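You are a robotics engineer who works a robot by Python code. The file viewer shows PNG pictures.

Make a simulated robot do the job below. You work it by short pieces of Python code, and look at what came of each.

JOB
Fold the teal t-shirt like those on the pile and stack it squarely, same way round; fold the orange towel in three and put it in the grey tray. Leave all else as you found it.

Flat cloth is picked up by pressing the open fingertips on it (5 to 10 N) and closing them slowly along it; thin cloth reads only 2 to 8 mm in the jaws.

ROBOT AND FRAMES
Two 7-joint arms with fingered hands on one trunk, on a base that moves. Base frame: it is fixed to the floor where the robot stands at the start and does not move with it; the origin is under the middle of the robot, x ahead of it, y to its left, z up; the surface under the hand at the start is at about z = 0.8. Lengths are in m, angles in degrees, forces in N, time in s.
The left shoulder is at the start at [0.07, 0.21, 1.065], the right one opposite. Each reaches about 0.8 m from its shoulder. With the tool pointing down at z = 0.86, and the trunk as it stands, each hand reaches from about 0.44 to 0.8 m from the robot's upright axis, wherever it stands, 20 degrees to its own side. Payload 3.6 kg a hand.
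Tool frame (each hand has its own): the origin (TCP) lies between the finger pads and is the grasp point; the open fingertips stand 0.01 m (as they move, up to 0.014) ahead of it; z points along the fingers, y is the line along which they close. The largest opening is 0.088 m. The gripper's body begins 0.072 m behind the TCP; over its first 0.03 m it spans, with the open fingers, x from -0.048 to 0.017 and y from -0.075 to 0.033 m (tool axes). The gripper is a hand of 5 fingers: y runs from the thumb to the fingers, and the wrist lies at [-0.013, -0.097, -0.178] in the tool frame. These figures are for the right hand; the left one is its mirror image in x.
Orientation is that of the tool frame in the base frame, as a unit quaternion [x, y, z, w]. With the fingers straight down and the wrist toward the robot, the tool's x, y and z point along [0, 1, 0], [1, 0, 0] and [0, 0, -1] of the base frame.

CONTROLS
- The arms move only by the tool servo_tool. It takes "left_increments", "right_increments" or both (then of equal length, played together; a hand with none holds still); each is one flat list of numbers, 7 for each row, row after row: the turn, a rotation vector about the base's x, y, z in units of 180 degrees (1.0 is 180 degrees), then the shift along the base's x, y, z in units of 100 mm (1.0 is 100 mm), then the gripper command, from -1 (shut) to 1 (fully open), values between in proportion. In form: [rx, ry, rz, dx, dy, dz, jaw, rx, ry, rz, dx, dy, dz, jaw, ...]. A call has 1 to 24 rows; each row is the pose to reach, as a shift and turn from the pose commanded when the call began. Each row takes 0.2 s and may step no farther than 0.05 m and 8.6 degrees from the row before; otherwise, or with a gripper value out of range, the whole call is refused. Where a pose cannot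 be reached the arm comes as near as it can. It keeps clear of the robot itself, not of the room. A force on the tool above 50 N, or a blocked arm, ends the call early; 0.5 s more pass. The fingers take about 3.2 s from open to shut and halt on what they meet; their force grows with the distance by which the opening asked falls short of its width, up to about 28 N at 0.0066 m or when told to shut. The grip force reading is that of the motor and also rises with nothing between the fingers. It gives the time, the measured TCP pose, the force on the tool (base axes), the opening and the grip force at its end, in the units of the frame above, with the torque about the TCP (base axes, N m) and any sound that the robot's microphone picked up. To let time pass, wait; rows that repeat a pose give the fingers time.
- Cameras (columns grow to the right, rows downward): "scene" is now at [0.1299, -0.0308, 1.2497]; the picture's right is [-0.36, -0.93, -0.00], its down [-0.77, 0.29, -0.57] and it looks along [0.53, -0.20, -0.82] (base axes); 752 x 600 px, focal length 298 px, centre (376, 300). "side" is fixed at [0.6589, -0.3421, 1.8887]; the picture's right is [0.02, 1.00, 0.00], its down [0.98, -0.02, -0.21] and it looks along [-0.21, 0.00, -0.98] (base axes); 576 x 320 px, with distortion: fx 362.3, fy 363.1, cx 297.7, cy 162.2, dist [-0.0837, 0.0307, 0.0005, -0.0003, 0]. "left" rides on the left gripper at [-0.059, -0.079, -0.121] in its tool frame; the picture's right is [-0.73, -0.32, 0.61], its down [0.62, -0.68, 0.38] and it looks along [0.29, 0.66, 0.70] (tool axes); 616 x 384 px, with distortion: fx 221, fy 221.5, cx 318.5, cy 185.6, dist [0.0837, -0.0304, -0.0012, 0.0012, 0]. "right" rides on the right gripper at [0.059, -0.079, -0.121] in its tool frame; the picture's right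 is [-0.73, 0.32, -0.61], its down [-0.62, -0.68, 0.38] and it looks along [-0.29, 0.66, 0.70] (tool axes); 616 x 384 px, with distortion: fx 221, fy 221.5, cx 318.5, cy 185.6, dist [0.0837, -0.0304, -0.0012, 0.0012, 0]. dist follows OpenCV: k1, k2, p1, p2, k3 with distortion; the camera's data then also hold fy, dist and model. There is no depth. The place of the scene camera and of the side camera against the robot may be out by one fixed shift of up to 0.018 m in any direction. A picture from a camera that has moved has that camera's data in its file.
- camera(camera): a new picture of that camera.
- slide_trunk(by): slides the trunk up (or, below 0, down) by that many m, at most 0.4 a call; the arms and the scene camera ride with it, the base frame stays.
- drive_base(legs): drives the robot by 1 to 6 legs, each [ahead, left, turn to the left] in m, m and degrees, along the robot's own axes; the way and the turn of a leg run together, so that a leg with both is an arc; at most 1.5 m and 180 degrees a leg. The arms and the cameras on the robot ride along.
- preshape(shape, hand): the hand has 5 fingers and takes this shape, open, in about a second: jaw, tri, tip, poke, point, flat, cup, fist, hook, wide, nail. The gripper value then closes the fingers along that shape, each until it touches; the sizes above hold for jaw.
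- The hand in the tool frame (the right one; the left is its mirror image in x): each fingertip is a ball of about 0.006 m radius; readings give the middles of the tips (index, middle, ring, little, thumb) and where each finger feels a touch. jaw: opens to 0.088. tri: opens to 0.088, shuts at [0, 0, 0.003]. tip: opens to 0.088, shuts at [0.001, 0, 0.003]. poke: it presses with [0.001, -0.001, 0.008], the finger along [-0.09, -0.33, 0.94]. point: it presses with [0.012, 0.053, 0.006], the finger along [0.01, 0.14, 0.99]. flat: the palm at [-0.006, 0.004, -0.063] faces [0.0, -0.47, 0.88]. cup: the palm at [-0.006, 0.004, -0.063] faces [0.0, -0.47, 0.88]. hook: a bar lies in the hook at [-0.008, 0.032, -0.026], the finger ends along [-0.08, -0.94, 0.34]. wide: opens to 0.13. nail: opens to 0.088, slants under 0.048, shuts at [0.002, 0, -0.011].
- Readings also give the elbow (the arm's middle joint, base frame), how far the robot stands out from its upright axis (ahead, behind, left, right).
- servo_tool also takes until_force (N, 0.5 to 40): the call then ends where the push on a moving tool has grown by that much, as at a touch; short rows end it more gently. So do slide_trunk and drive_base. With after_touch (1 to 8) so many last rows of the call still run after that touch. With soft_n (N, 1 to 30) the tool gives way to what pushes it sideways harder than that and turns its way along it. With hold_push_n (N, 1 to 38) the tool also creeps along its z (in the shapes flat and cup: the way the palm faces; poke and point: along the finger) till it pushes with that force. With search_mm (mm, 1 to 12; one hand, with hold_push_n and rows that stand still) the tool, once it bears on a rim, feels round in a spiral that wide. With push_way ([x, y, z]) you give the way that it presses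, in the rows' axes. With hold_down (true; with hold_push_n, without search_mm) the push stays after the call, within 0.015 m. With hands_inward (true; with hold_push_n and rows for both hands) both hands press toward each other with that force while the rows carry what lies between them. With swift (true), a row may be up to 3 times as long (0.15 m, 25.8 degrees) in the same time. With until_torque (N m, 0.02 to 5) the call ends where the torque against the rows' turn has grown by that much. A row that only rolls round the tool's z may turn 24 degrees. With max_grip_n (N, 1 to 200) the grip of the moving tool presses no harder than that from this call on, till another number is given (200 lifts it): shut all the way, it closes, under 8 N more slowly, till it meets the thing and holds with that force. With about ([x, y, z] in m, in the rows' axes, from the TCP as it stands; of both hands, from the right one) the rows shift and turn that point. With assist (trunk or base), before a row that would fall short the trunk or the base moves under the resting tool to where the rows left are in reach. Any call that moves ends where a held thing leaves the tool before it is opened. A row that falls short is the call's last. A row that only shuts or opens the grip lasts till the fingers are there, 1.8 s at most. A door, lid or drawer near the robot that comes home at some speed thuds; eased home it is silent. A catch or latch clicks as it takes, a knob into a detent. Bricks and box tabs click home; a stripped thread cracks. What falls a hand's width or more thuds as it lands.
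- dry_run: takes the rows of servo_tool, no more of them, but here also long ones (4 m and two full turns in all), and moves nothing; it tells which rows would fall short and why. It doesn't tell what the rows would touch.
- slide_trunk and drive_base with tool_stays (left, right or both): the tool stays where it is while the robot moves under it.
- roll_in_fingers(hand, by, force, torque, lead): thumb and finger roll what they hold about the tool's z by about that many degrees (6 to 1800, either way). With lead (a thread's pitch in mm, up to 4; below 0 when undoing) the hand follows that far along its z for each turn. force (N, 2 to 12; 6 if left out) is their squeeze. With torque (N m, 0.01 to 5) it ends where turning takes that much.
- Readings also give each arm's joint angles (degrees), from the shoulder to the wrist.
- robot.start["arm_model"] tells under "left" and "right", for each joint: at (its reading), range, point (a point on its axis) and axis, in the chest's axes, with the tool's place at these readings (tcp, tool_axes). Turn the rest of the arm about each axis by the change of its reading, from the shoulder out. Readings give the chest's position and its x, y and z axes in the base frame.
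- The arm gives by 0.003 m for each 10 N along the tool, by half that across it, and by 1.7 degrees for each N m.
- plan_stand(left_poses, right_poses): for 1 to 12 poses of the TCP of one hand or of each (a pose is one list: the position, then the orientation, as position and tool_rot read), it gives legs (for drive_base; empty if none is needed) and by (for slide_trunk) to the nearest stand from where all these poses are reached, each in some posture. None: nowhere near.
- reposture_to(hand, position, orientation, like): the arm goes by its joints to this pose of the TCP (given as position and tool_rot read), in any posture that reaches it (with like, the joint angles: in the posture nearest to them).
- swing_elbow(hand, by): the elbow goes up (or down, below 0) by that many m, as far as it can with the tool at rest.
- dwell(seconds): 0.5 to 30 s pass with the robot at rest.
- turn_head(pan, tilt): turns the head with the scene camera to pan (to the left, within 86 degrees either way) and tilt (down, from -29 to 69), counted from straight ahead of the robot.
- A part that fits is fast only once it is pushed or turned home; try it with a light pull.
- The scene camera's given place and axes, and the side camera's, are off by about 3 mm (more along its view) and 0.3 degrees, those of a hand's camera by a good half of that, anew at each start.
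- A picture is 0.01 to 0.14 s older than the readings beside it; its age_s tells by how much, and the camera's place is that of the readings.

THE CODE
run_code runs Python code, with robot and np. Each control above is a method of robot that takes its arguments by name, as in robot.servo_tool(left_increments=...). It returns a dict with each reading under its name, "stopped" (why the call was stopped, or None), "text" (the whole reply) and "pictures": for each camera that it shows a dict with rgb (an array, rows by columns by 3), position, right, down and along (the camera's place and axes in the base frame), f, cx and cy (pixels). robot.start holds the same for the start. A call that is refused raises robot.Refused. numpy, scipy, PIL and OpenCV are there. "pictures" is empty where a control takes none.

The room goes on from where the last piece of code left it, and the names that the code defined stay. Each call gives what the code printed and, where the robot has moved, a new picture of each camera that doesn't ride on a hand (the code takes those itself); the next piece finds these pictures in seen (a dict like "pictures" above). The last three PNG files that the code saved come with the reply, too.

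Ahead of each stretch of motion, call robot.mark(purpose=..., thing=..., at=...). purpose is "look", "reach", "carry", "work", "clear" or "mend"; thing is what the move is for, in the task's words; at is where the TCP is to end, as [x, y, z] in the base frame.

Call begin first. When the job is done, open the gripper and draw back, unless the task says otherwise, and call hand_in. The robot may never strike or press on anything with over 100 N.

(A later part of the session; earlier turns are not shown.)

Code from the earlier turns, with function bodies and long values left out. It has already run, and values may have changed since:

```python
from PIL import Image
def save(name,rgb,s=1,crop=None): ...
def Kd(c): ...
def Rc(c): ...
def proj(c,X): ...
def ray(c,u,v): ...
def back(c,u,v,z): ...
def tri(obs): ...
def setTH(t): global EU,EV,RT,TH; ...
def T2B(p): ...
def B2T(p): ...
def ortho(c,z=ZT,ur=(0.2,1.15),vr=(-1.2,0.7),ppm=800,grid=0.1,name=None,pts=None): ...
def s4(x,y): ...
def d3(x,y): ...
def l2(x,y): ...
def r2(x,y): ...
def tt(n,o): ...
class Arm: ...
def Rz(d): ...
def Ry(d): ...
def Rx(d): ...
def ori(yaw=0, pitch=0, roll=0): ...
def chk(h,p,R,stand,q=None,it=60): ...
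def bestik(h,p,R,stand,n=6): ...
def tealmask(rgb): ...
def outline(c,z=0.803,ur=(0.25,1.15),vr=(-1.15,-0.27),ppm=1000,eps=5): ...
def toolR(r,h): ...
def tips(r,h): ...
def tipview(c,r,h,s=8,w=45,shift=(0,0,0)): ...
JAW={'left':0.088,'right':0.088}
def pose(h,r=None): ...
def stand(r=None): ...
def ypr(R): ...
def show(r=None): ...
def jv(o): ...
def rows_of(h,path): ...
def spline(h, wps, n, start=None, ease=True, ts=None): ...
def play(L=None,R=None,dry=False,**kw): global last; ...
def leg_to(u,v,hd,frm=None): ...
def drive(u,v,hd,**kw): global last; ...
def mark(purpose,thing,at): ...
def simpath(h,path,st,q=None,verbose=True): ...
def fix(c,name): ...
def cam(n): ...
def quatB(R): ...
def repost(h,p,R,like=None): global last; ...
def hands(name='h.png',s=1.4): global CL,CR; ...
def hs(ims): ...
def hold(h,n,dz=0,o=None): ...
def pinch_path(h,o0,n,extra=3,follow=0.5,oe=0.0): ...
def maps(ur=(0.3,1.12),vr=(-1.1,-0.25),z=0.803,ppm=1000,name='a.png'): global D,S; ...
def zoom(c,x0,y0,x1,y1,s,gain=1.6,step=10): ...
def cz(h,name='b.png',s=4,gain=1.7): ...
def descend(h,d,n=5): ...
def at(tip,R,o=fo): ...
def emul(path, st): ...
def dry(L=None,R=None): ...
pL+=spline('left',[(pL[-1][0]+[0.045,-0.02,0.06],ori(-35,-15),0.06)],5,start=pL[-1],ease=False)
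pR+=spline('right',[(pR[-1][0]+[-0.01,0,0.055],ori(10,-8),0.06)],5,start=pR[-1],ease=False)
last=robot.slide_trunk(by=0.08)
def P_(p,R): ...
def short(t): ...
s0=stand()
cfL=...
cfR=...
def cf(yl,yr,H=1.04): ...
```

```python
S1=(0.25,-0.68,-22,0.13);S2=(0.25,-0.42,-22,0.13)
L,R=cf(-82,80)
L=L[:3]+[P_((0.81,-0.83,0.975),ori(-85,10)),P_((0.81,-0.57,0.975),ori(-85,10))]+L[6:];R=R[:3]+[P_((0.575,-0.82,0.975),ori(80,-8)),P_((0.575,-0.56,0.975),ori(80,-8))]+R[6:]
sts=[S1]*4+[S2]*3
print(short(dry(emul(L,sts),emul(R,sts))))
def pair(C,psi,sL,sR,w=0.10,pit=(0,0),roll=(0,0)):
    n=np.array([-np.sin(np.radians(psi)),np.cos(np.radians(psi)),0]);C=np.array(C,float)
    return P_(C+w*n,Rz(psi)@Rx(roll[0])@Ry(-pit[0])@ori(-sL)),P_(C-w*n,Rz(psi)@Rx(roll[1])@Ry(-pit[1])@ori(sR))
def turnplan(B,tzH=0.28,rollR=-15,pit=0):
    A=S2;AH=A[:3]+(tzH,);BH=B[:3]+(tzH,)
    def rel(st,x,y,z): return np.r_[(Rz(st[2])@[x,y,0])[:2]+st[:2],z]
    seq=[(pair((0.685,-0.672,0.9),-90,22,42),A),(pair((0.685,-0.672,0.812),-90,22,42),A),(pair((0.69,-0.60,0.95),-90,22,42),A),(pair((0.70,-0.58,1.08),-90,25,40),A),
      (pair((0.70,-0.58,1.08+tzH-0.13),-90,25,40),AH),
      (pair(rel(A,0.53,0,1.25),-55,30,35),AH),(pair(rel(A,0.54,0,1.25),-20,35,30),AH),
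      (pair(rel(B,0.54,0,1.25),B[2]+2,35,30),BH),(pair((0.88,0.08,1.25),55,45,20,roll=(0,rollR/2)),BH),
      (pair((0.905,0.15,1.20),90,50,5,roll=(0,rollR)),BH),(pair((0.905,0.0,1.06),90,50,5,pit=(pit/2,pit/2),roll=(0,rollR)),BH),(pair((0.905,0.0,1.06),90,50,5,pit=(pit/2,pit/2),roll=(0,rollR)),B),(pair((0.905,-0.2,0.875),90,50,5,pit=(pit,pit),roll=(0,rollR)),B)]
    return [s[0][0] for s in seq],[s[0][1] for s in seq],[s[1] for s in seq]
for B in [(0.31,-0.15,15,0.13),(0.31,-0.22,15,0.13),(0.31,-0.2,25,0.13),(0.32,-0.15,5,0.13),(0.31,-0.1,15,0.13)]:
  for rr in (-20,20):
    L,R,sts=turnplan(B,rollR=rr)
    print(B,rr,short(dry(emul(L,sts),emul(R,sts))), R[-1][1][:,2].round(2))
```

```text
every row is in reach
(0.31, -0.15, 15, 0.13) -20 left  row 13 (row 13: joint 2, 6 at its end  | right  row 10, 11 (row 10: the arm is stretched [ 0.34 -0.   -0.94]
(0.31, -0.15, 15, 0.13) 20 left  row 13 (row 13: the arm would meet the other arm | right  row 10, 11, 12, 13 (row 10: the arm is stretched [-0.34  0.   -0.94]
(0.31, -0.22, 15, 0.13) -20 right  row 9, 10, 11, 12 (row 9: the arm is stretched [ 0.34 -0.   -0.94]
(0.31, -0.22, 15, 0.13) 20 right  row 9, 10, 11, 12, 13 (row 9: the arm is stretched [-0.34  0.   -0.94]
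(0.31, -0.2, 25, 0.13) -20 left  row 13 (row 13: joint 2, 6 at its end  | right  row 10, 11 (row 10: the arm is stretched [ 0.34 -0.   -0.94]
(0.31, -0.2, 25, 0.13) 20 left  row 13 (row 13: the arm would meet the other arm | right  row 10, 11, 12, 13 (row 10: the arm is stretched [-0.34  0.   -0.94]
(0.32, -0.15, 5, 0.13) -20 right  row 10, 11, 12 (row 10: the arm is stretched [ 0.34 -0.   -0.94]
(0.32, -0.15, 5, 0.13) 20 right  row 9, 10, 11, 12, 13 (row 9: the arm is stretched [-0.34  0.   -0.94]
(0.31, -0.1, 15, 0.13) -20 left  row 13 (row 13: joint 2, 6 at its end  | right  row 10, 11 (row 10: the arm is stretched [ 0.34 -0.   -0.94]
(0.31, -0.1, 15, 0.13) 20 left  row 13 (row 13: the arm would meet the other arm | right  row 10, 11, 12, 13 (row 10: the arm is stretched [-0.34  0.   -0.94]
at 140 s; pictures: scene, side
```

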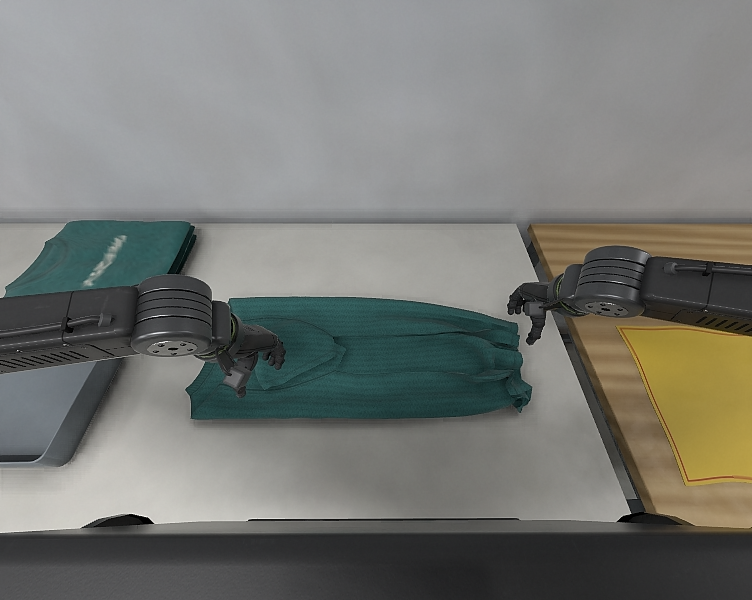

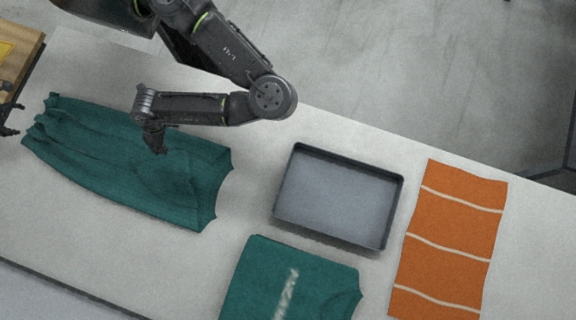

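```python
mark('reach','teal t-shirt',[0.728,-0.99,0.85])
drive(0.25,-0.68,-22)
gL=np.array([0.732,-0.992,0.845]);gR=np.array([0.583,-0.975,0.852])
RL=ori(-82,1);RR=ori(82,1)
pL=[(a,b,0.05) for a,b,c in spline('left',[([0.72,-0.85,0.915],ori(-70,-8),0.05),(gL,RL,0.05)],16)]
pR=[(a,b,0.05) for a,b,c in spline('right',[([0.555,-1.02,0.90],ori(50,-3),0.05),(gR,RR,0.05)],16)]
t=dry(pL,pR);print(t)
if 'every row is in reach' in t:
    play(pL,pR);hands()
    Image.fromarray(hs([cz('left',None),cz('right',None)])).save('b.png');maps((0.48,0.88),(-1.1,-0.7),0.808,2100)
```

```text
t 141.7 stopped: None stand [  0.252  -0.681 -22.03    0.129]
  left [ 0.6124 -0.6225  0.9147] [-52.5 -22.9   0.1] F [-0.2  0.7  0.6] open 0.0595 grip 0.0 q [ 78  69 -97 144  62 -73  48] elb [ 0.62 -0.31  1.16]
  right [ 0.5346 -1.082   0.9042] [-19.1 -12.2  -0. ] F [ 0.  -0.1 -1.4] open 0.0585 grip 0.3 q [ 101   72 -123  130   54  -58   66] elb [ 0.24 -1.21  1.2 ]
every row is in reach
t 145.6 stopped: None stand [  0.252  -0.681 -22.03    0.13 ]
  left [ 0.7309 -0.9922  0.8452] [-81.9   0.9   0.1] F [-0.   0.1  0. ] open 0.05 grip 0.0 q [ 70   8 -92  68  71 -41   3] elb [ 0.67 -0.61  1.09]
  right [ 0.5819 -0.975   0.8522] [82.1  1.4 -0.1] F [ 0.3 -0.5 -0.2] open 0.049 grip 0.2 q [  84   52 -112  104  120  -45  -74] elb [ 0.34 -1.19  1.16]
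at 146 s; pictures: scene, side, h.png, b.png, a.png
```

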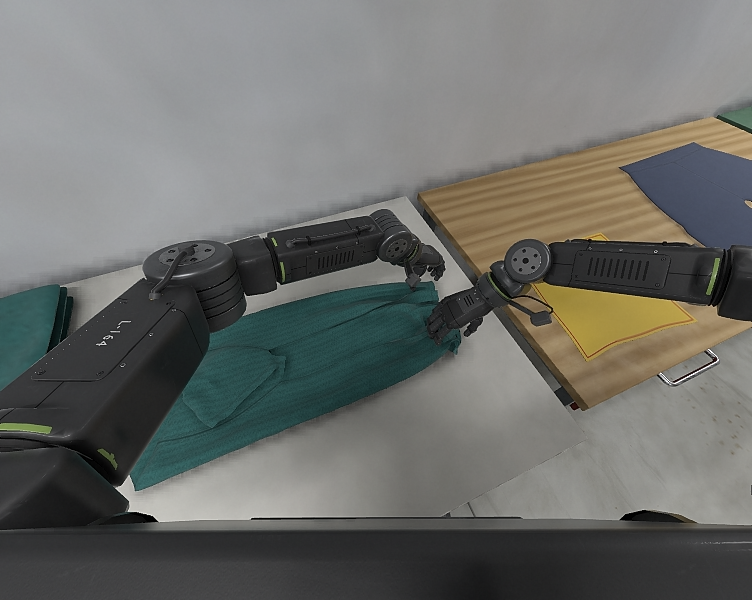

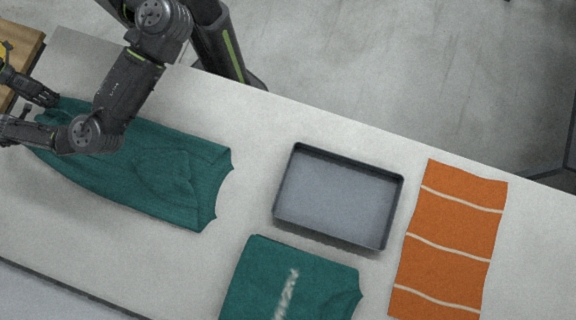

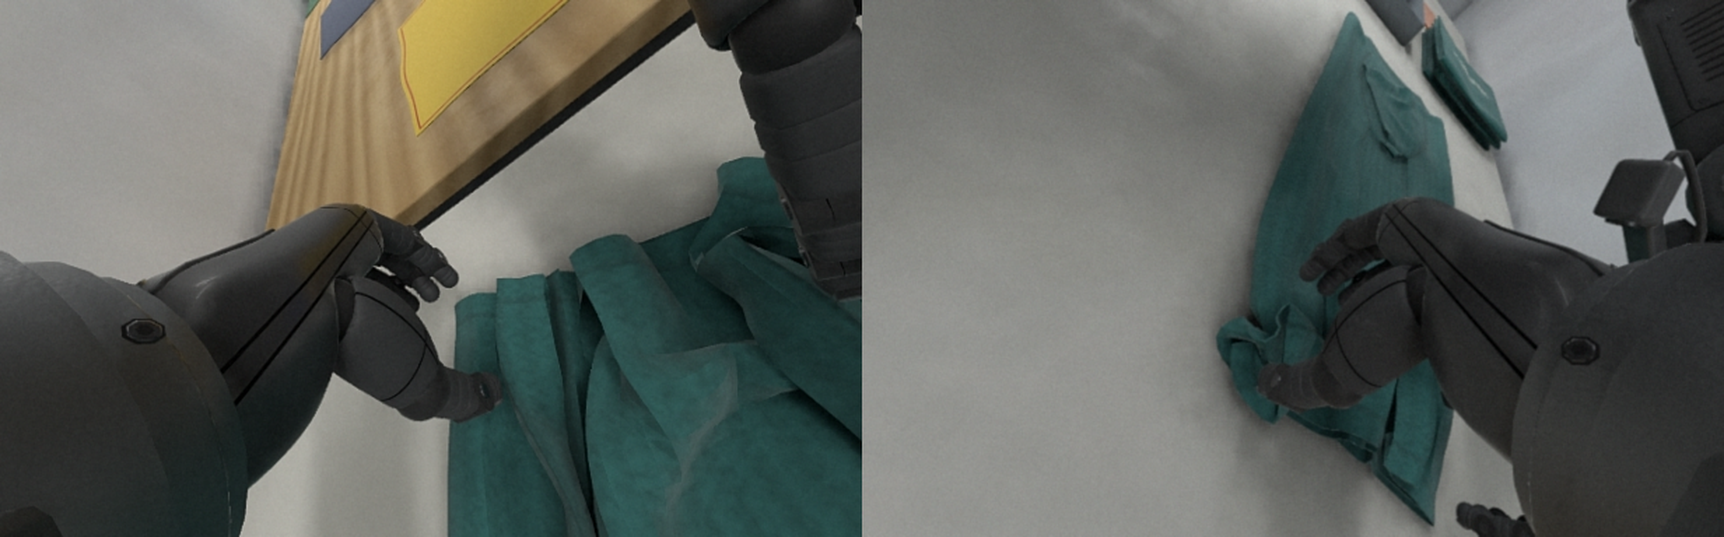

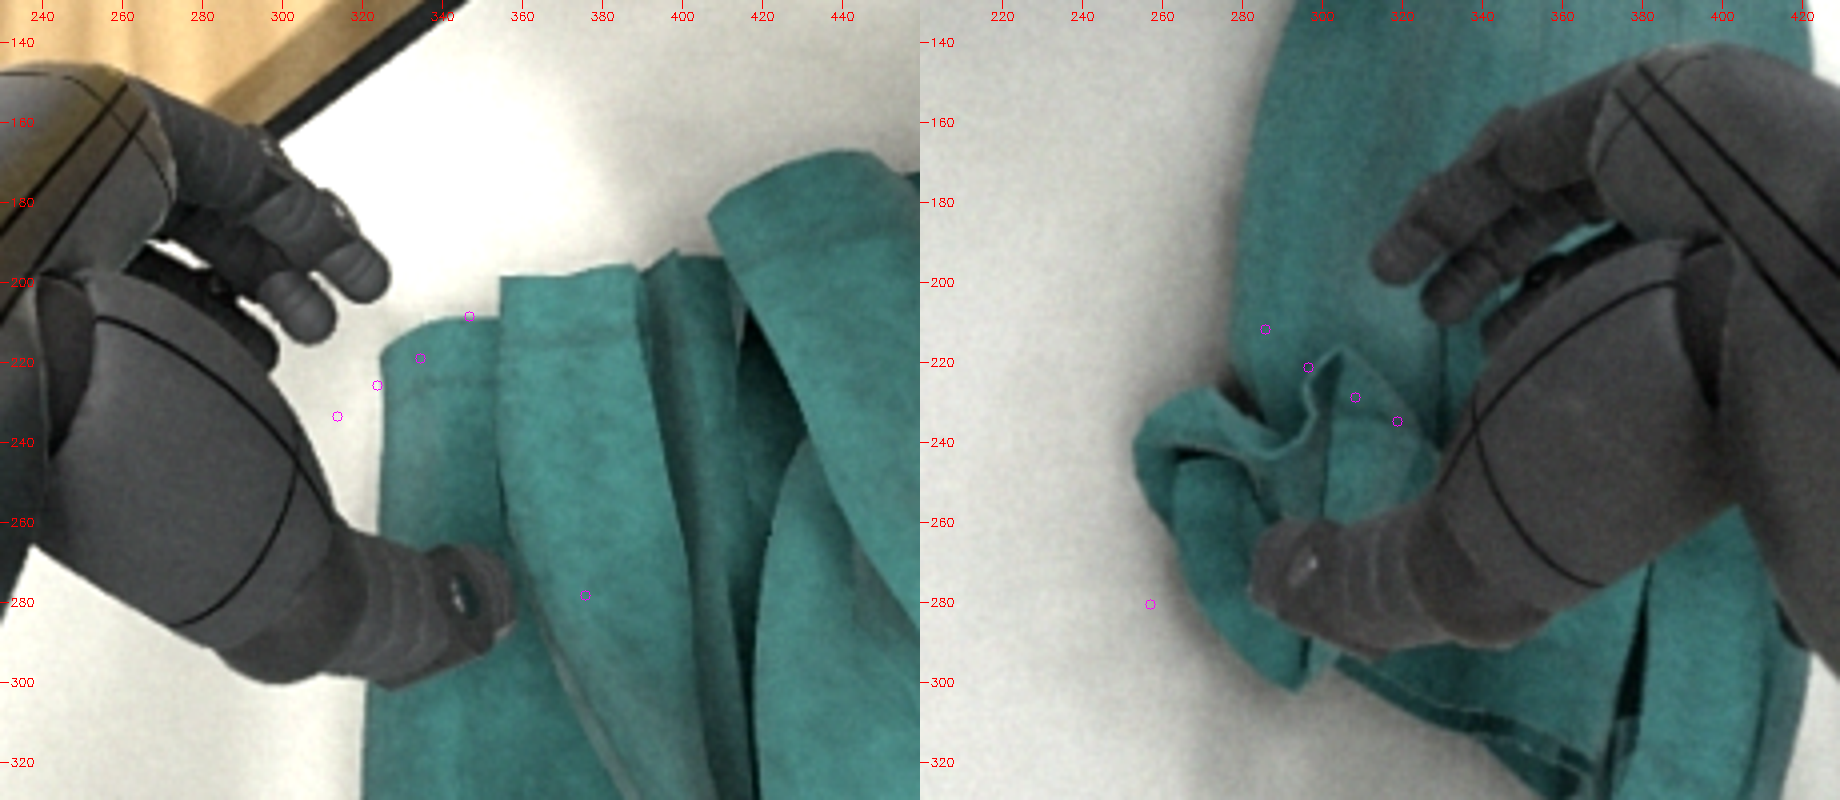

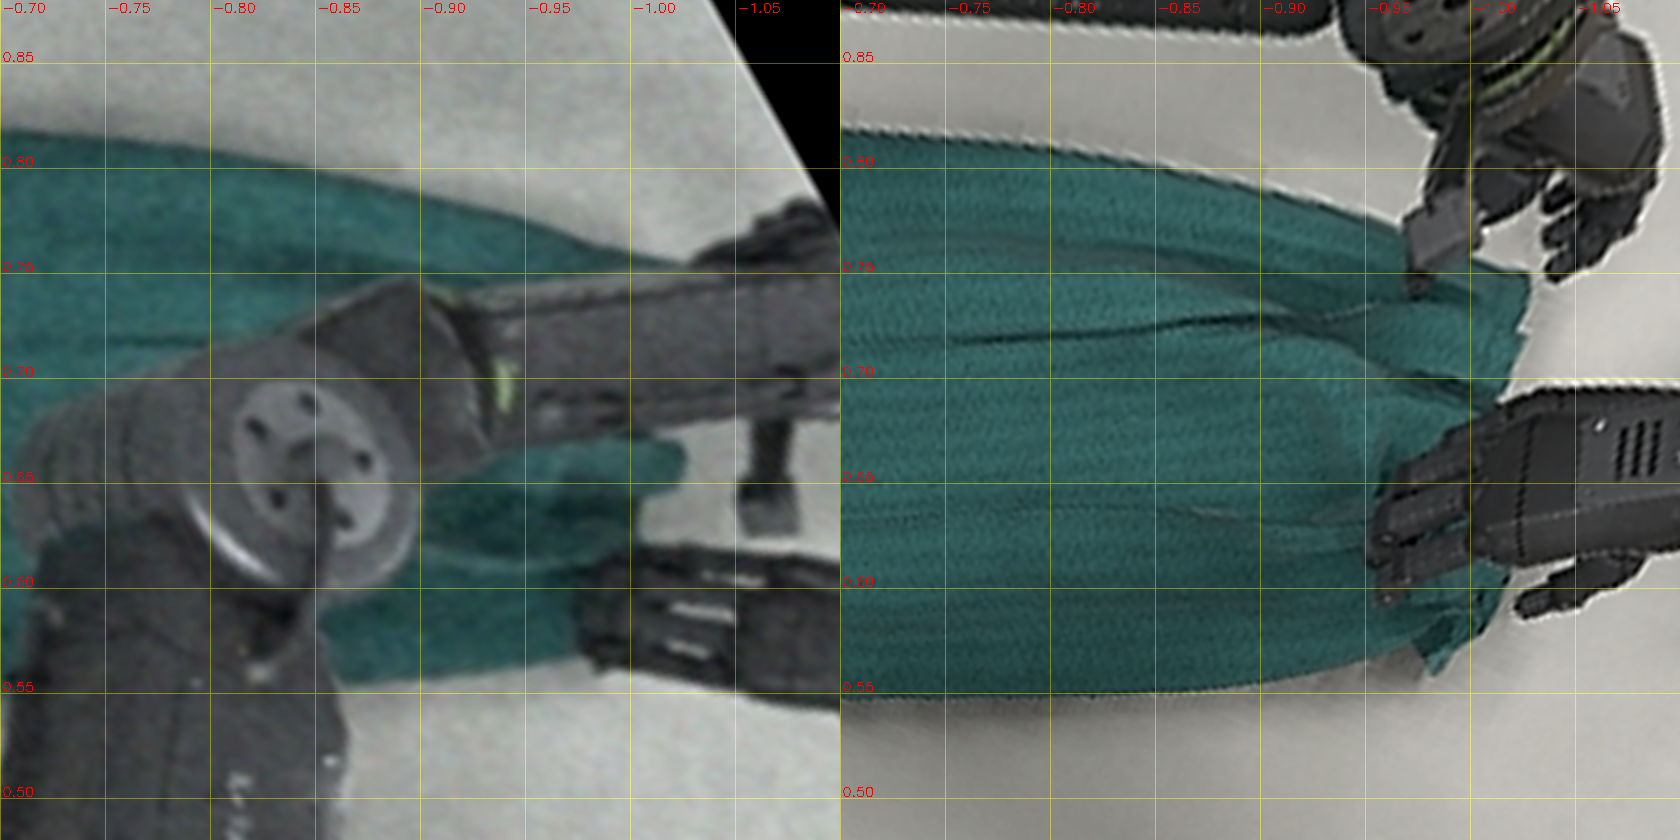

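```python
RL=ori(-94,1);RR=ori(84,2)
gL=np.array([0.741,-0.987,0.817]);gR=np.array([0.580,-0.977,0.818])
mark('reach','teal t-shirt',gL)
pL=[(a,b,0.05) for a,b,c in spline('left',[(gL+[0,0,0.016],RL,0.05),(gL,RL,0.05)],6)]
pR=[(a,b,0.05) for a,b,c in spline('right',[(gR+[0,0,0.016],RR,0.05),(gR,RR,0.05)],6)]
play(pL+[pL[-1]]*3,pR+[pR[-1]]*3,hold_push_n=7)
for h in('left','right'): print(h,B2T(tips(last,h)).round(4))
Image.fromarray(hs([cz('left',None),cz('right',None)])).save('b.png')
```

```text
t 148.1 stopped: None stand [  0.252  -0.681 -22.03    0.13 ]
  left [ 0.7411 -0.9875  0.8131] [-94.1   1.    0.1] F [ 0.7 -0.6 10.9] open 0.0503 grip 0.0 q [ 65   4 -86  53  87 -42 -31] elb [ 0.65 -0.63  1.07]
  right [ 0.5805 -0.9757  0.8123] [83.7  2.3 -0.3] F [-0.  -0.2 11. ] open 0.0489 grip 0.0 q [  76   50 -110   97  121  -45  -82] elb [ 0.35 -1.18  1.13]
left [[ 0.734  -1.0174  0.8105]
 [ 0.7489 -1.019   0.8107]
 [ 0.7616 -1.0215  0.814 ]
 [ 0.7749 -1.0226  0.8239]
 [ 0.743  -0.9561  0.8091]]
right [[ 0.5787 -0.9443  0.8109]
 [ 0.5923 -0.9469  0.8113]
 [ 0.6058 -0.9462  0.8139]
 [ 0.6201 -0.9468  0.8235]
 [ 0.5775 -1.0071  0.8089]]
at 148 s; pictures: scene, side, b.png
```

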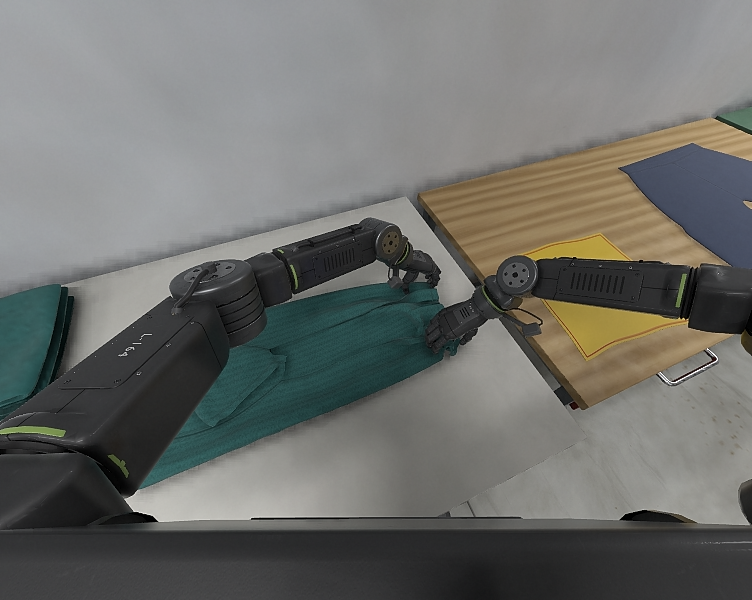

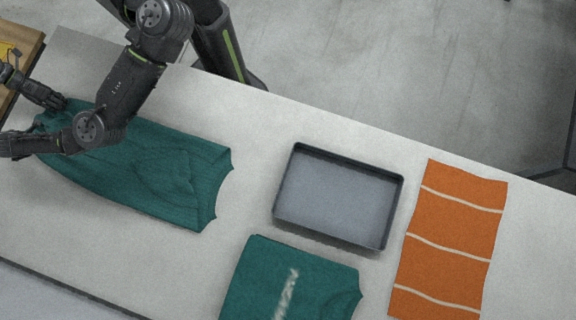

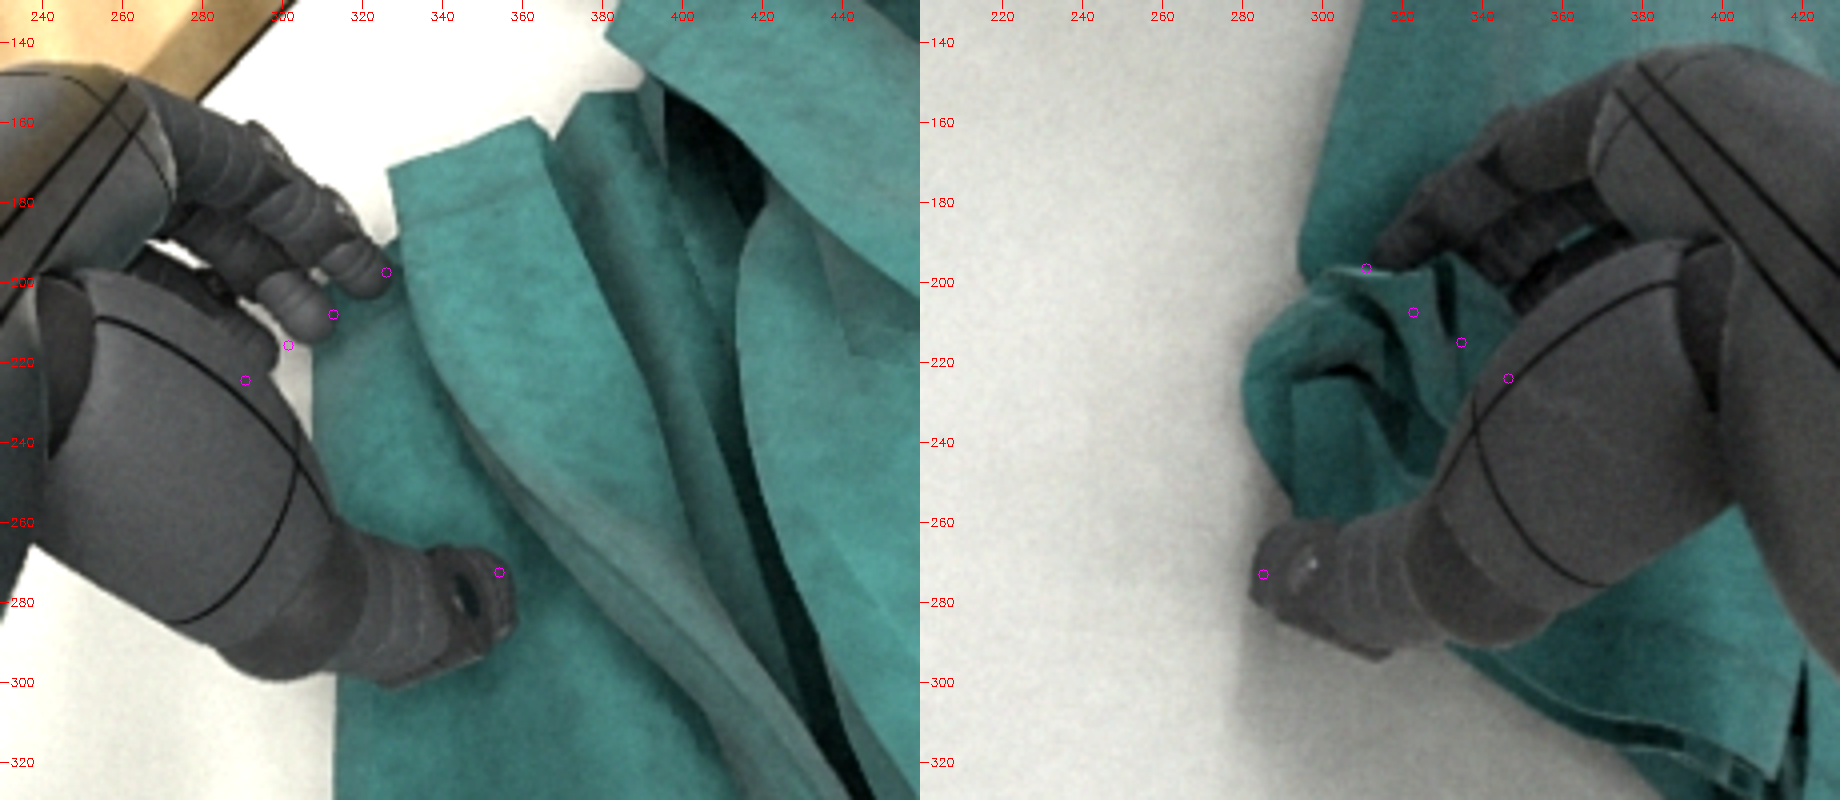

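```python
pL=[(a,ori(-94,-0.3),c) for a,b,c in pinch_path('left',0.05,12,extra=3,follow=-0.2)]
p,R=pose('left');pL=[(p,ori(-94,-0.3),0.05)]*2+pL
p,R=pose('right');pR=[(p,R,0.05)]*2+pinch_path('right',0.05,12,extra=3,follow=0.15)
play(pL,pR,hold_push_n=7,max_grip_n=16)
print(last['left_fingertips'],last['right_fingertips'])
Image.fromarray(hs([cz('left',None),cz('right',None)])).save('b.png');maps()
```

```text
t 155.2 stopped: None stand [  0.252  -0.681 -22.03    0.13 ]
  left [ 0.7417 -0.9791  0.8133] [-94.2   0.1  -0.1] F [-0.2 -1.8  8.4] open 0.0066 grip 15.8 q [ 65   6 -86  55  86 -43 -30] elb [ 0.66 -0.62  1.07]
  right [ 0.5808 -0.9697  0.8128] [83.8  1.8 -0.2] F [-0.1 -0.8  7.6] open 0.0086 grip 15.8 q [  77   49 -111   98  120  -44  -80] elb [ 0.35 -1.18  1.13]
[[-0.0049, 0.0106, 0.0033], [0.009, 0.01, 0.0036], [0.0227, 0.0058, 0.0005], [0.0355, 0.006, -0.0111], [0.0, -0.005, 0.0008]] [[0.0055, 0.0098, 0.0024], [-0.0093, 0.0093, 0.0028], [-0.0228, 0.0071, 0.0006], [-0.036, 0.0081, -0.0099], [0.0011, -0.0051, 0.0008]]
at 155 s; pictures: scene, side, b.png, a.png
```

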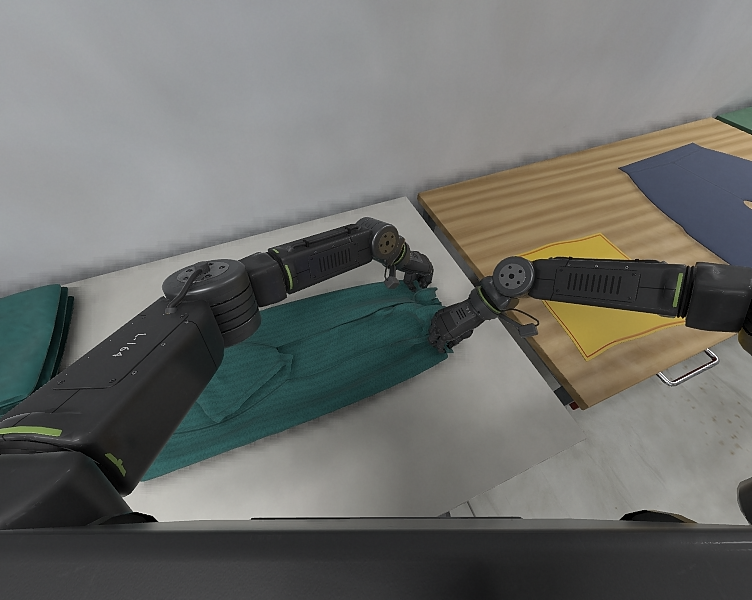

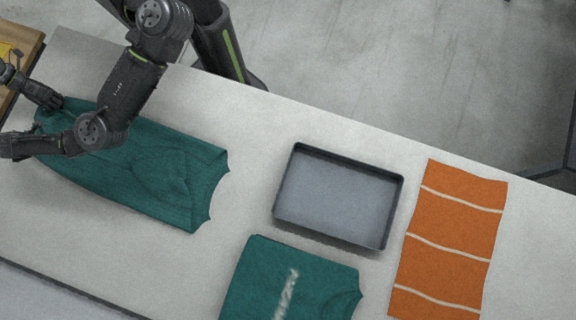

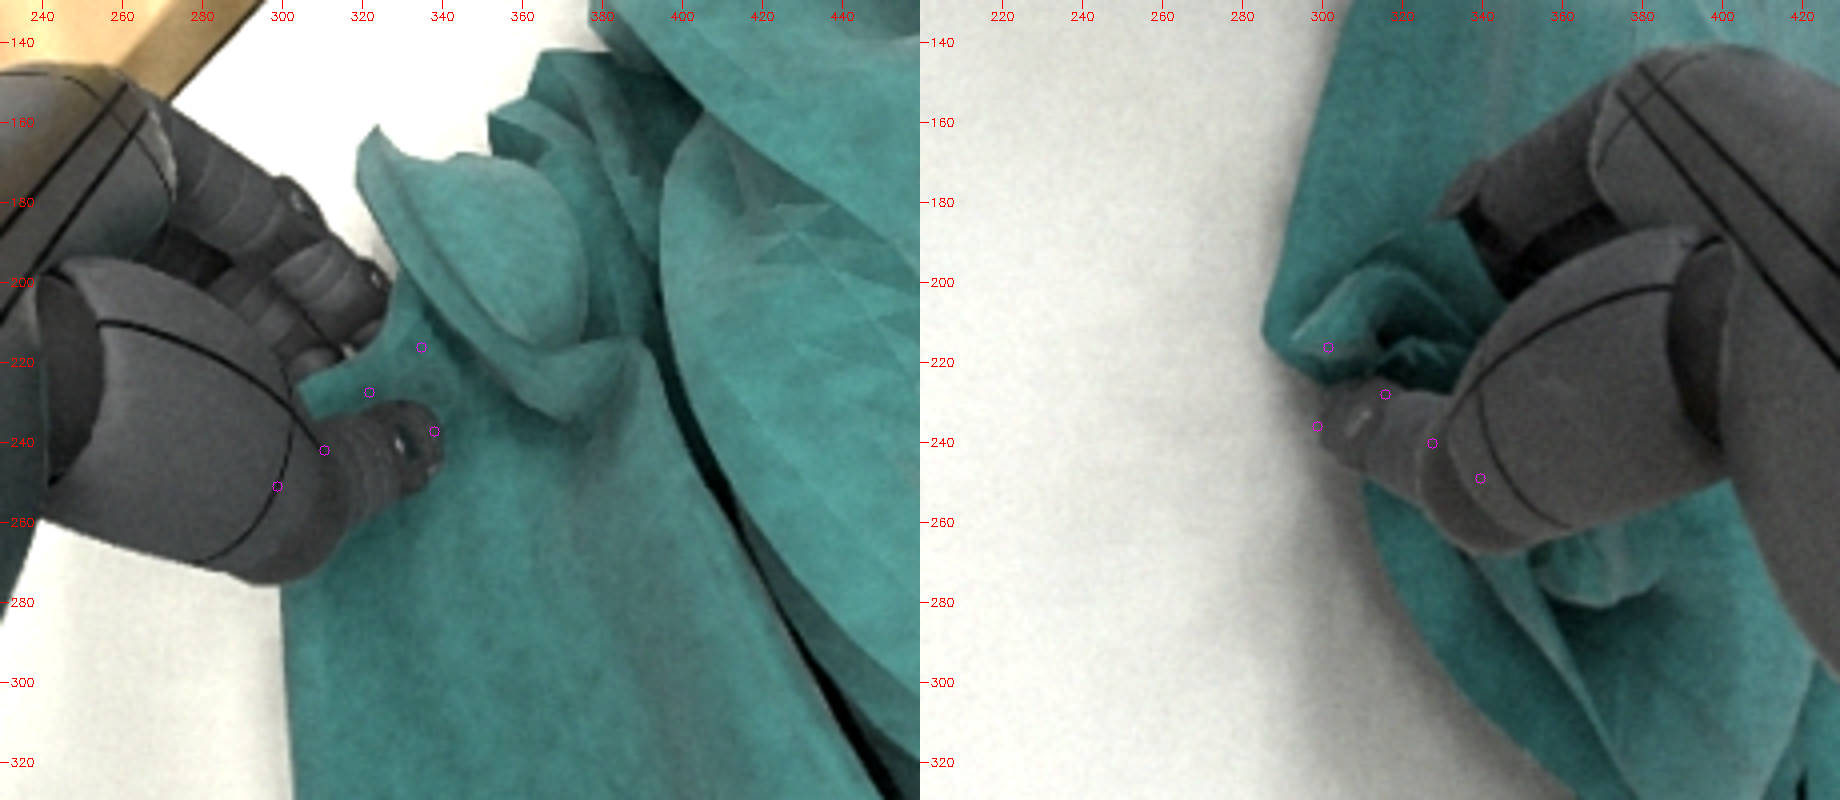

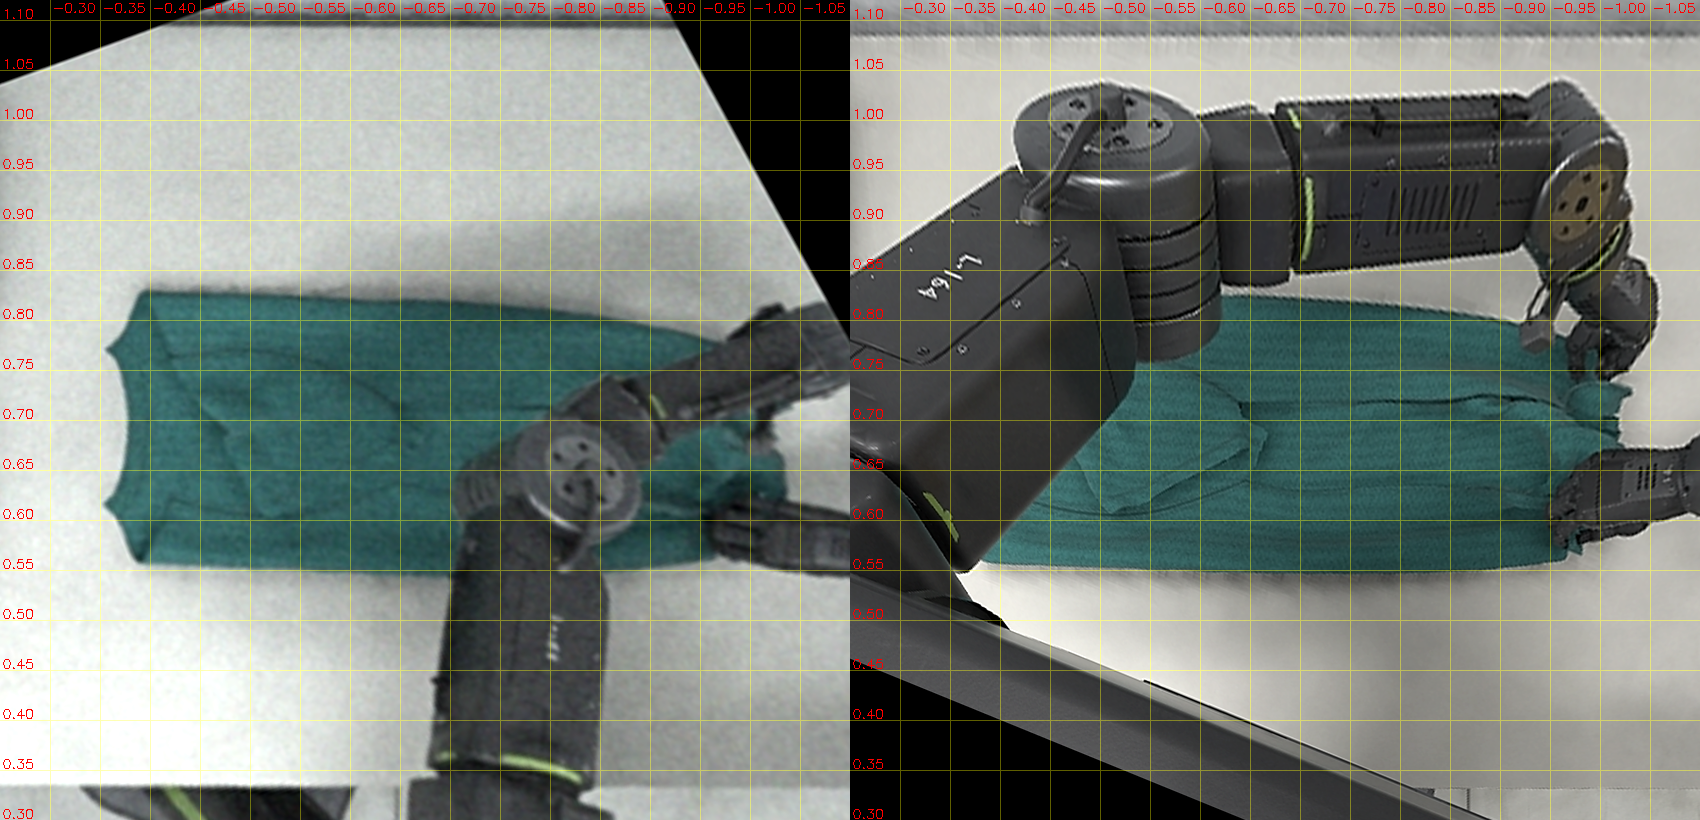

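```python
JAW['left']=JAW['right']=0
mark('work','teal t-shirt',[0.797,-0.845,0.975])
pL=spline('left',[([0.765,-0.962,0.85],ori(-92,2),0),([0.792,-0.92,0.90],ori(-90,5),0),([0.797,-0.845,0.975],ori(-88,10),0)],14,ts=[0,0.25,0.55,1])
pR=spline('right',[([0.572,-0.955,0.85],ori(84,0),0),([0.563,-0.915,0.90],ori(84,-3),0),([0.562,-0.84,0.975],ori(84,-8),0)],14,ts=[0,0.25,0.55,1])
t=dry(pL,pR);print(t)
if 'every row is in reach' in t:
    play(pL,pR);hands();maps()
```

```text
every row is in reach
t 158.7 stopped: None stand [  0.252  -0.681 -22.03    0.13 ]
  left [ 0.7976 -0.8429  0.9714] [-87.9   9.6  -0.3] F [ 0.1 -0.5 -0.4] open 0.0032 grip 16.0 q [ 73  39 -76  91  92 -48 -21] elb [ 0.69 -0.45  1.12]
  right [ 0.5622 -0.8392  0.9719] [84.1 -8.   0.4] F [ 0.1 -0.1 -0.5] open 0.0076 grip 16.0 q [ 104   36 -111  124  106  -46  -27] elb [ 0.42 -1.15  1.25]
at 159 s; pictures: scene, side, h.png, a.png
```

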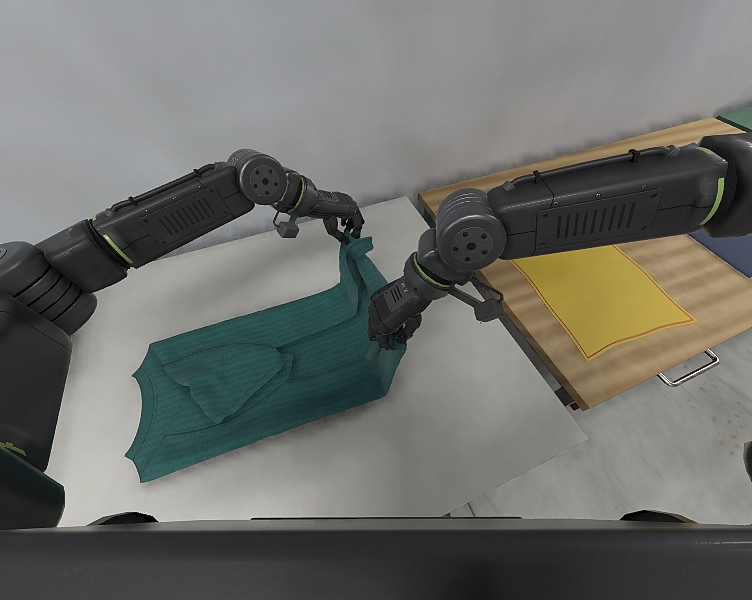

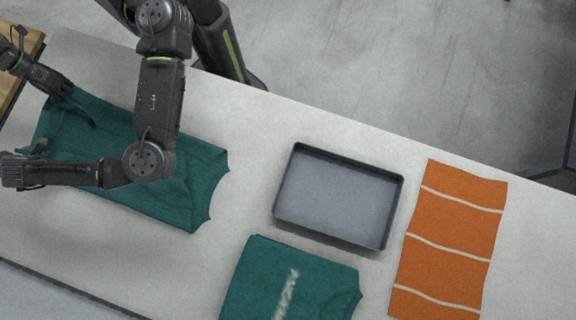

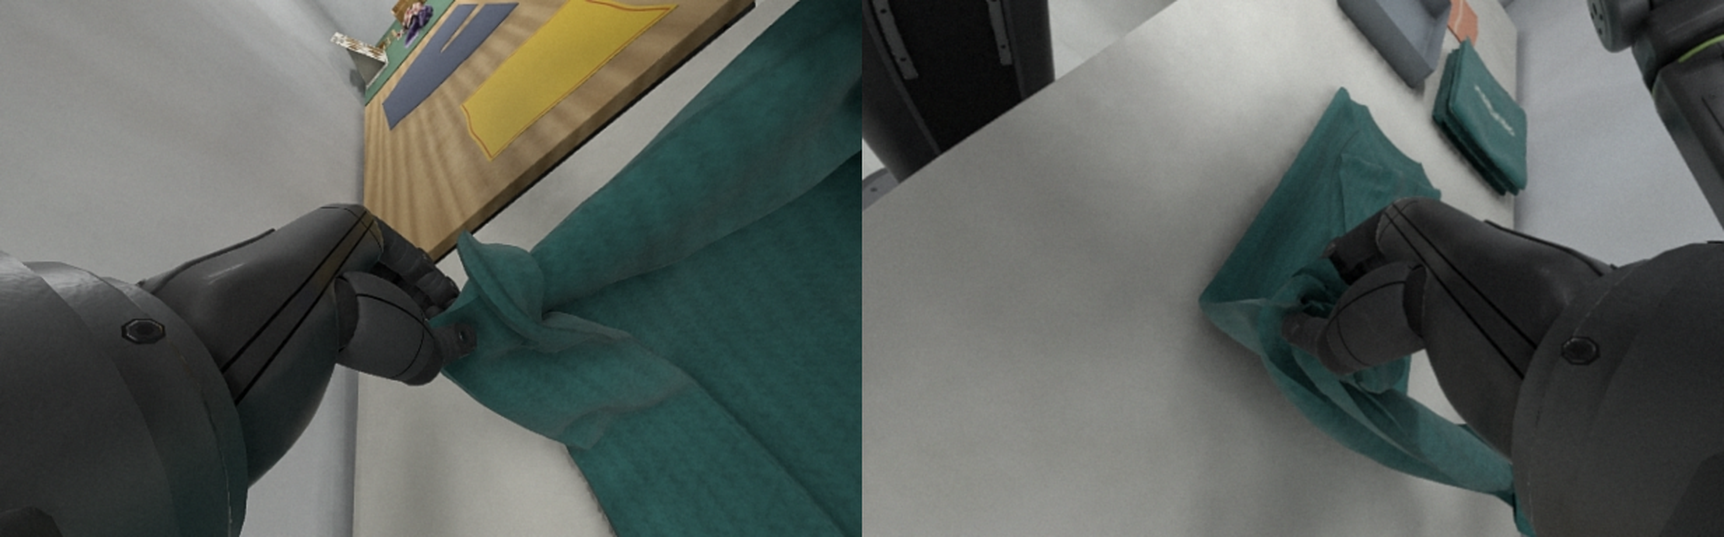

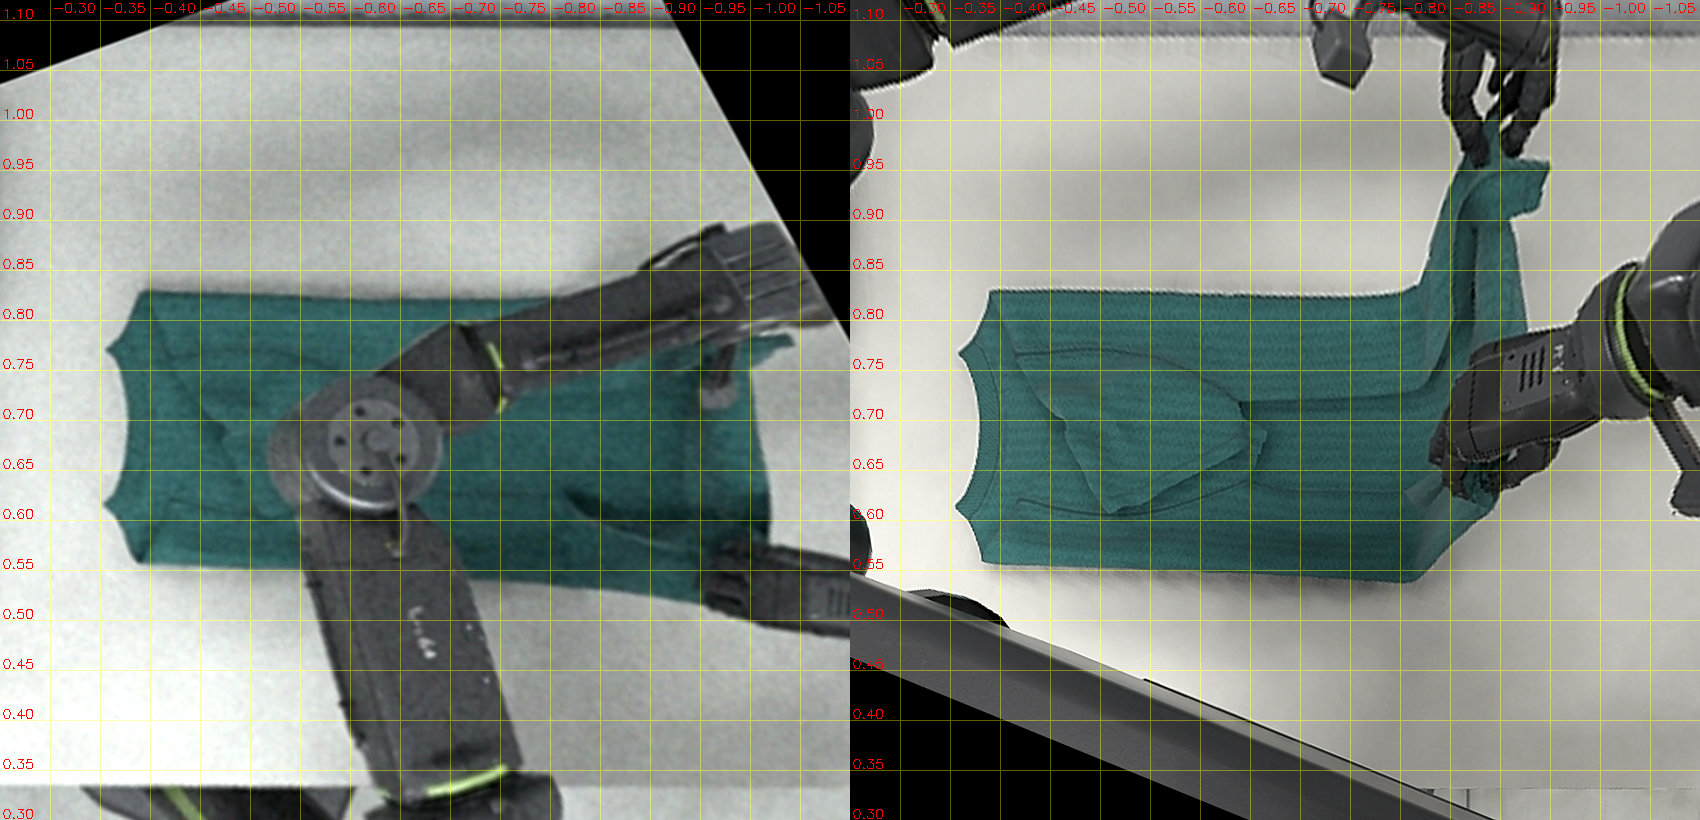

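```python
mark('work','teal t-shirt',[0.812,-0.46,0.845])
play(spline('left',[([0.808,-0.83,0.975],ori(-88,12),0)],3),spline('right',[([0.560,-0.832,0.975],ori(84,-9),0)],3))
s=stand();drive(s[0],s[1]+0.235,s[2])
eL=np.array([0.815,-0.455,0.848]);eR=np.array([0.568,-0.463,0.848])
pL=spline('left',[([0.812,-0.53,0.915],ori(-89,22),0),(eL,ori(-90,30),0)],12)
pR=spline('right',[([0.565,-0.535,0.915],ori(84,-17),0),(eR,ori(84,-22),0)],12)
t=dry(pL,pR);print(t)
if 'every row is in reach' in t:
    play(pL,pR)
hands();maps()
```

```text
t 160.7 stopped: None stand [  0.252  -0.681 -22.03    0.13 ]
  left [ 0.8074 -0.8301  0.975 ] [-88.   12.2   0.3] F [-0.4 -0.4 -0.5] open 0.0032 grip 15.8 q [ 71  42 -74  92  94 -47 -25] elb [ 0.68 -0.43  1.12]
  right [ 0.5606 -0.8318  0.9751] [84.2 -9.   0.1] F [ 1.   0.2 -0.9] open 0.0076 grip 16.1 q [ 105   34 -111  125  104  -46  -24] elb [ 0.42 -1.14  1.25]
t 162.9 stopped: None stand [  0.252  -0.449 -22.43    0.13 ]
  left [ 0.8084 -0.5971  0.9752] [-88.   12.3   0.4] F [-0.8 -0.1 -1.1] open 0.0032 grip 15.3 q [ 71  42 -74  92  94 -47 -26] elb [ 0.68 -0.2   1.12]
  right [ 0.5613 -0.5984  0.9754] [84.2 -9.  -0.1] F [ 0.8 -0.   0.3] open 0.0076 grip 15.8 q [ 105   34 -111  125  104  -46  -24] elb [ 0.42 -0.91  1.25]
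every row is in reach
t 166.7 stopped: None stand [  0.252  -0.45  -22.43    0.13 ]
  left [ 0.8147 -0.4558  0.8477] [-90.   30.    0.1] F [ 0.4 -1.   0.1] open 0.003 grip 15.9 q [ 34  54 -51  82 133 -45 -87] elb [ 0.6  -0.11  1.04]
  right [ 0.5675 -0.4647  0.8473] [ 83.9 -22.1  -0.1] F [0.5 0.3 0. ] open 0.0076 grip 15.8 q [  89   -3 -116  105   80  -50    4] elb [ 0.53 -0.75  1.18]
at 167 s; pictures: scene, side, h.png, a.png
```

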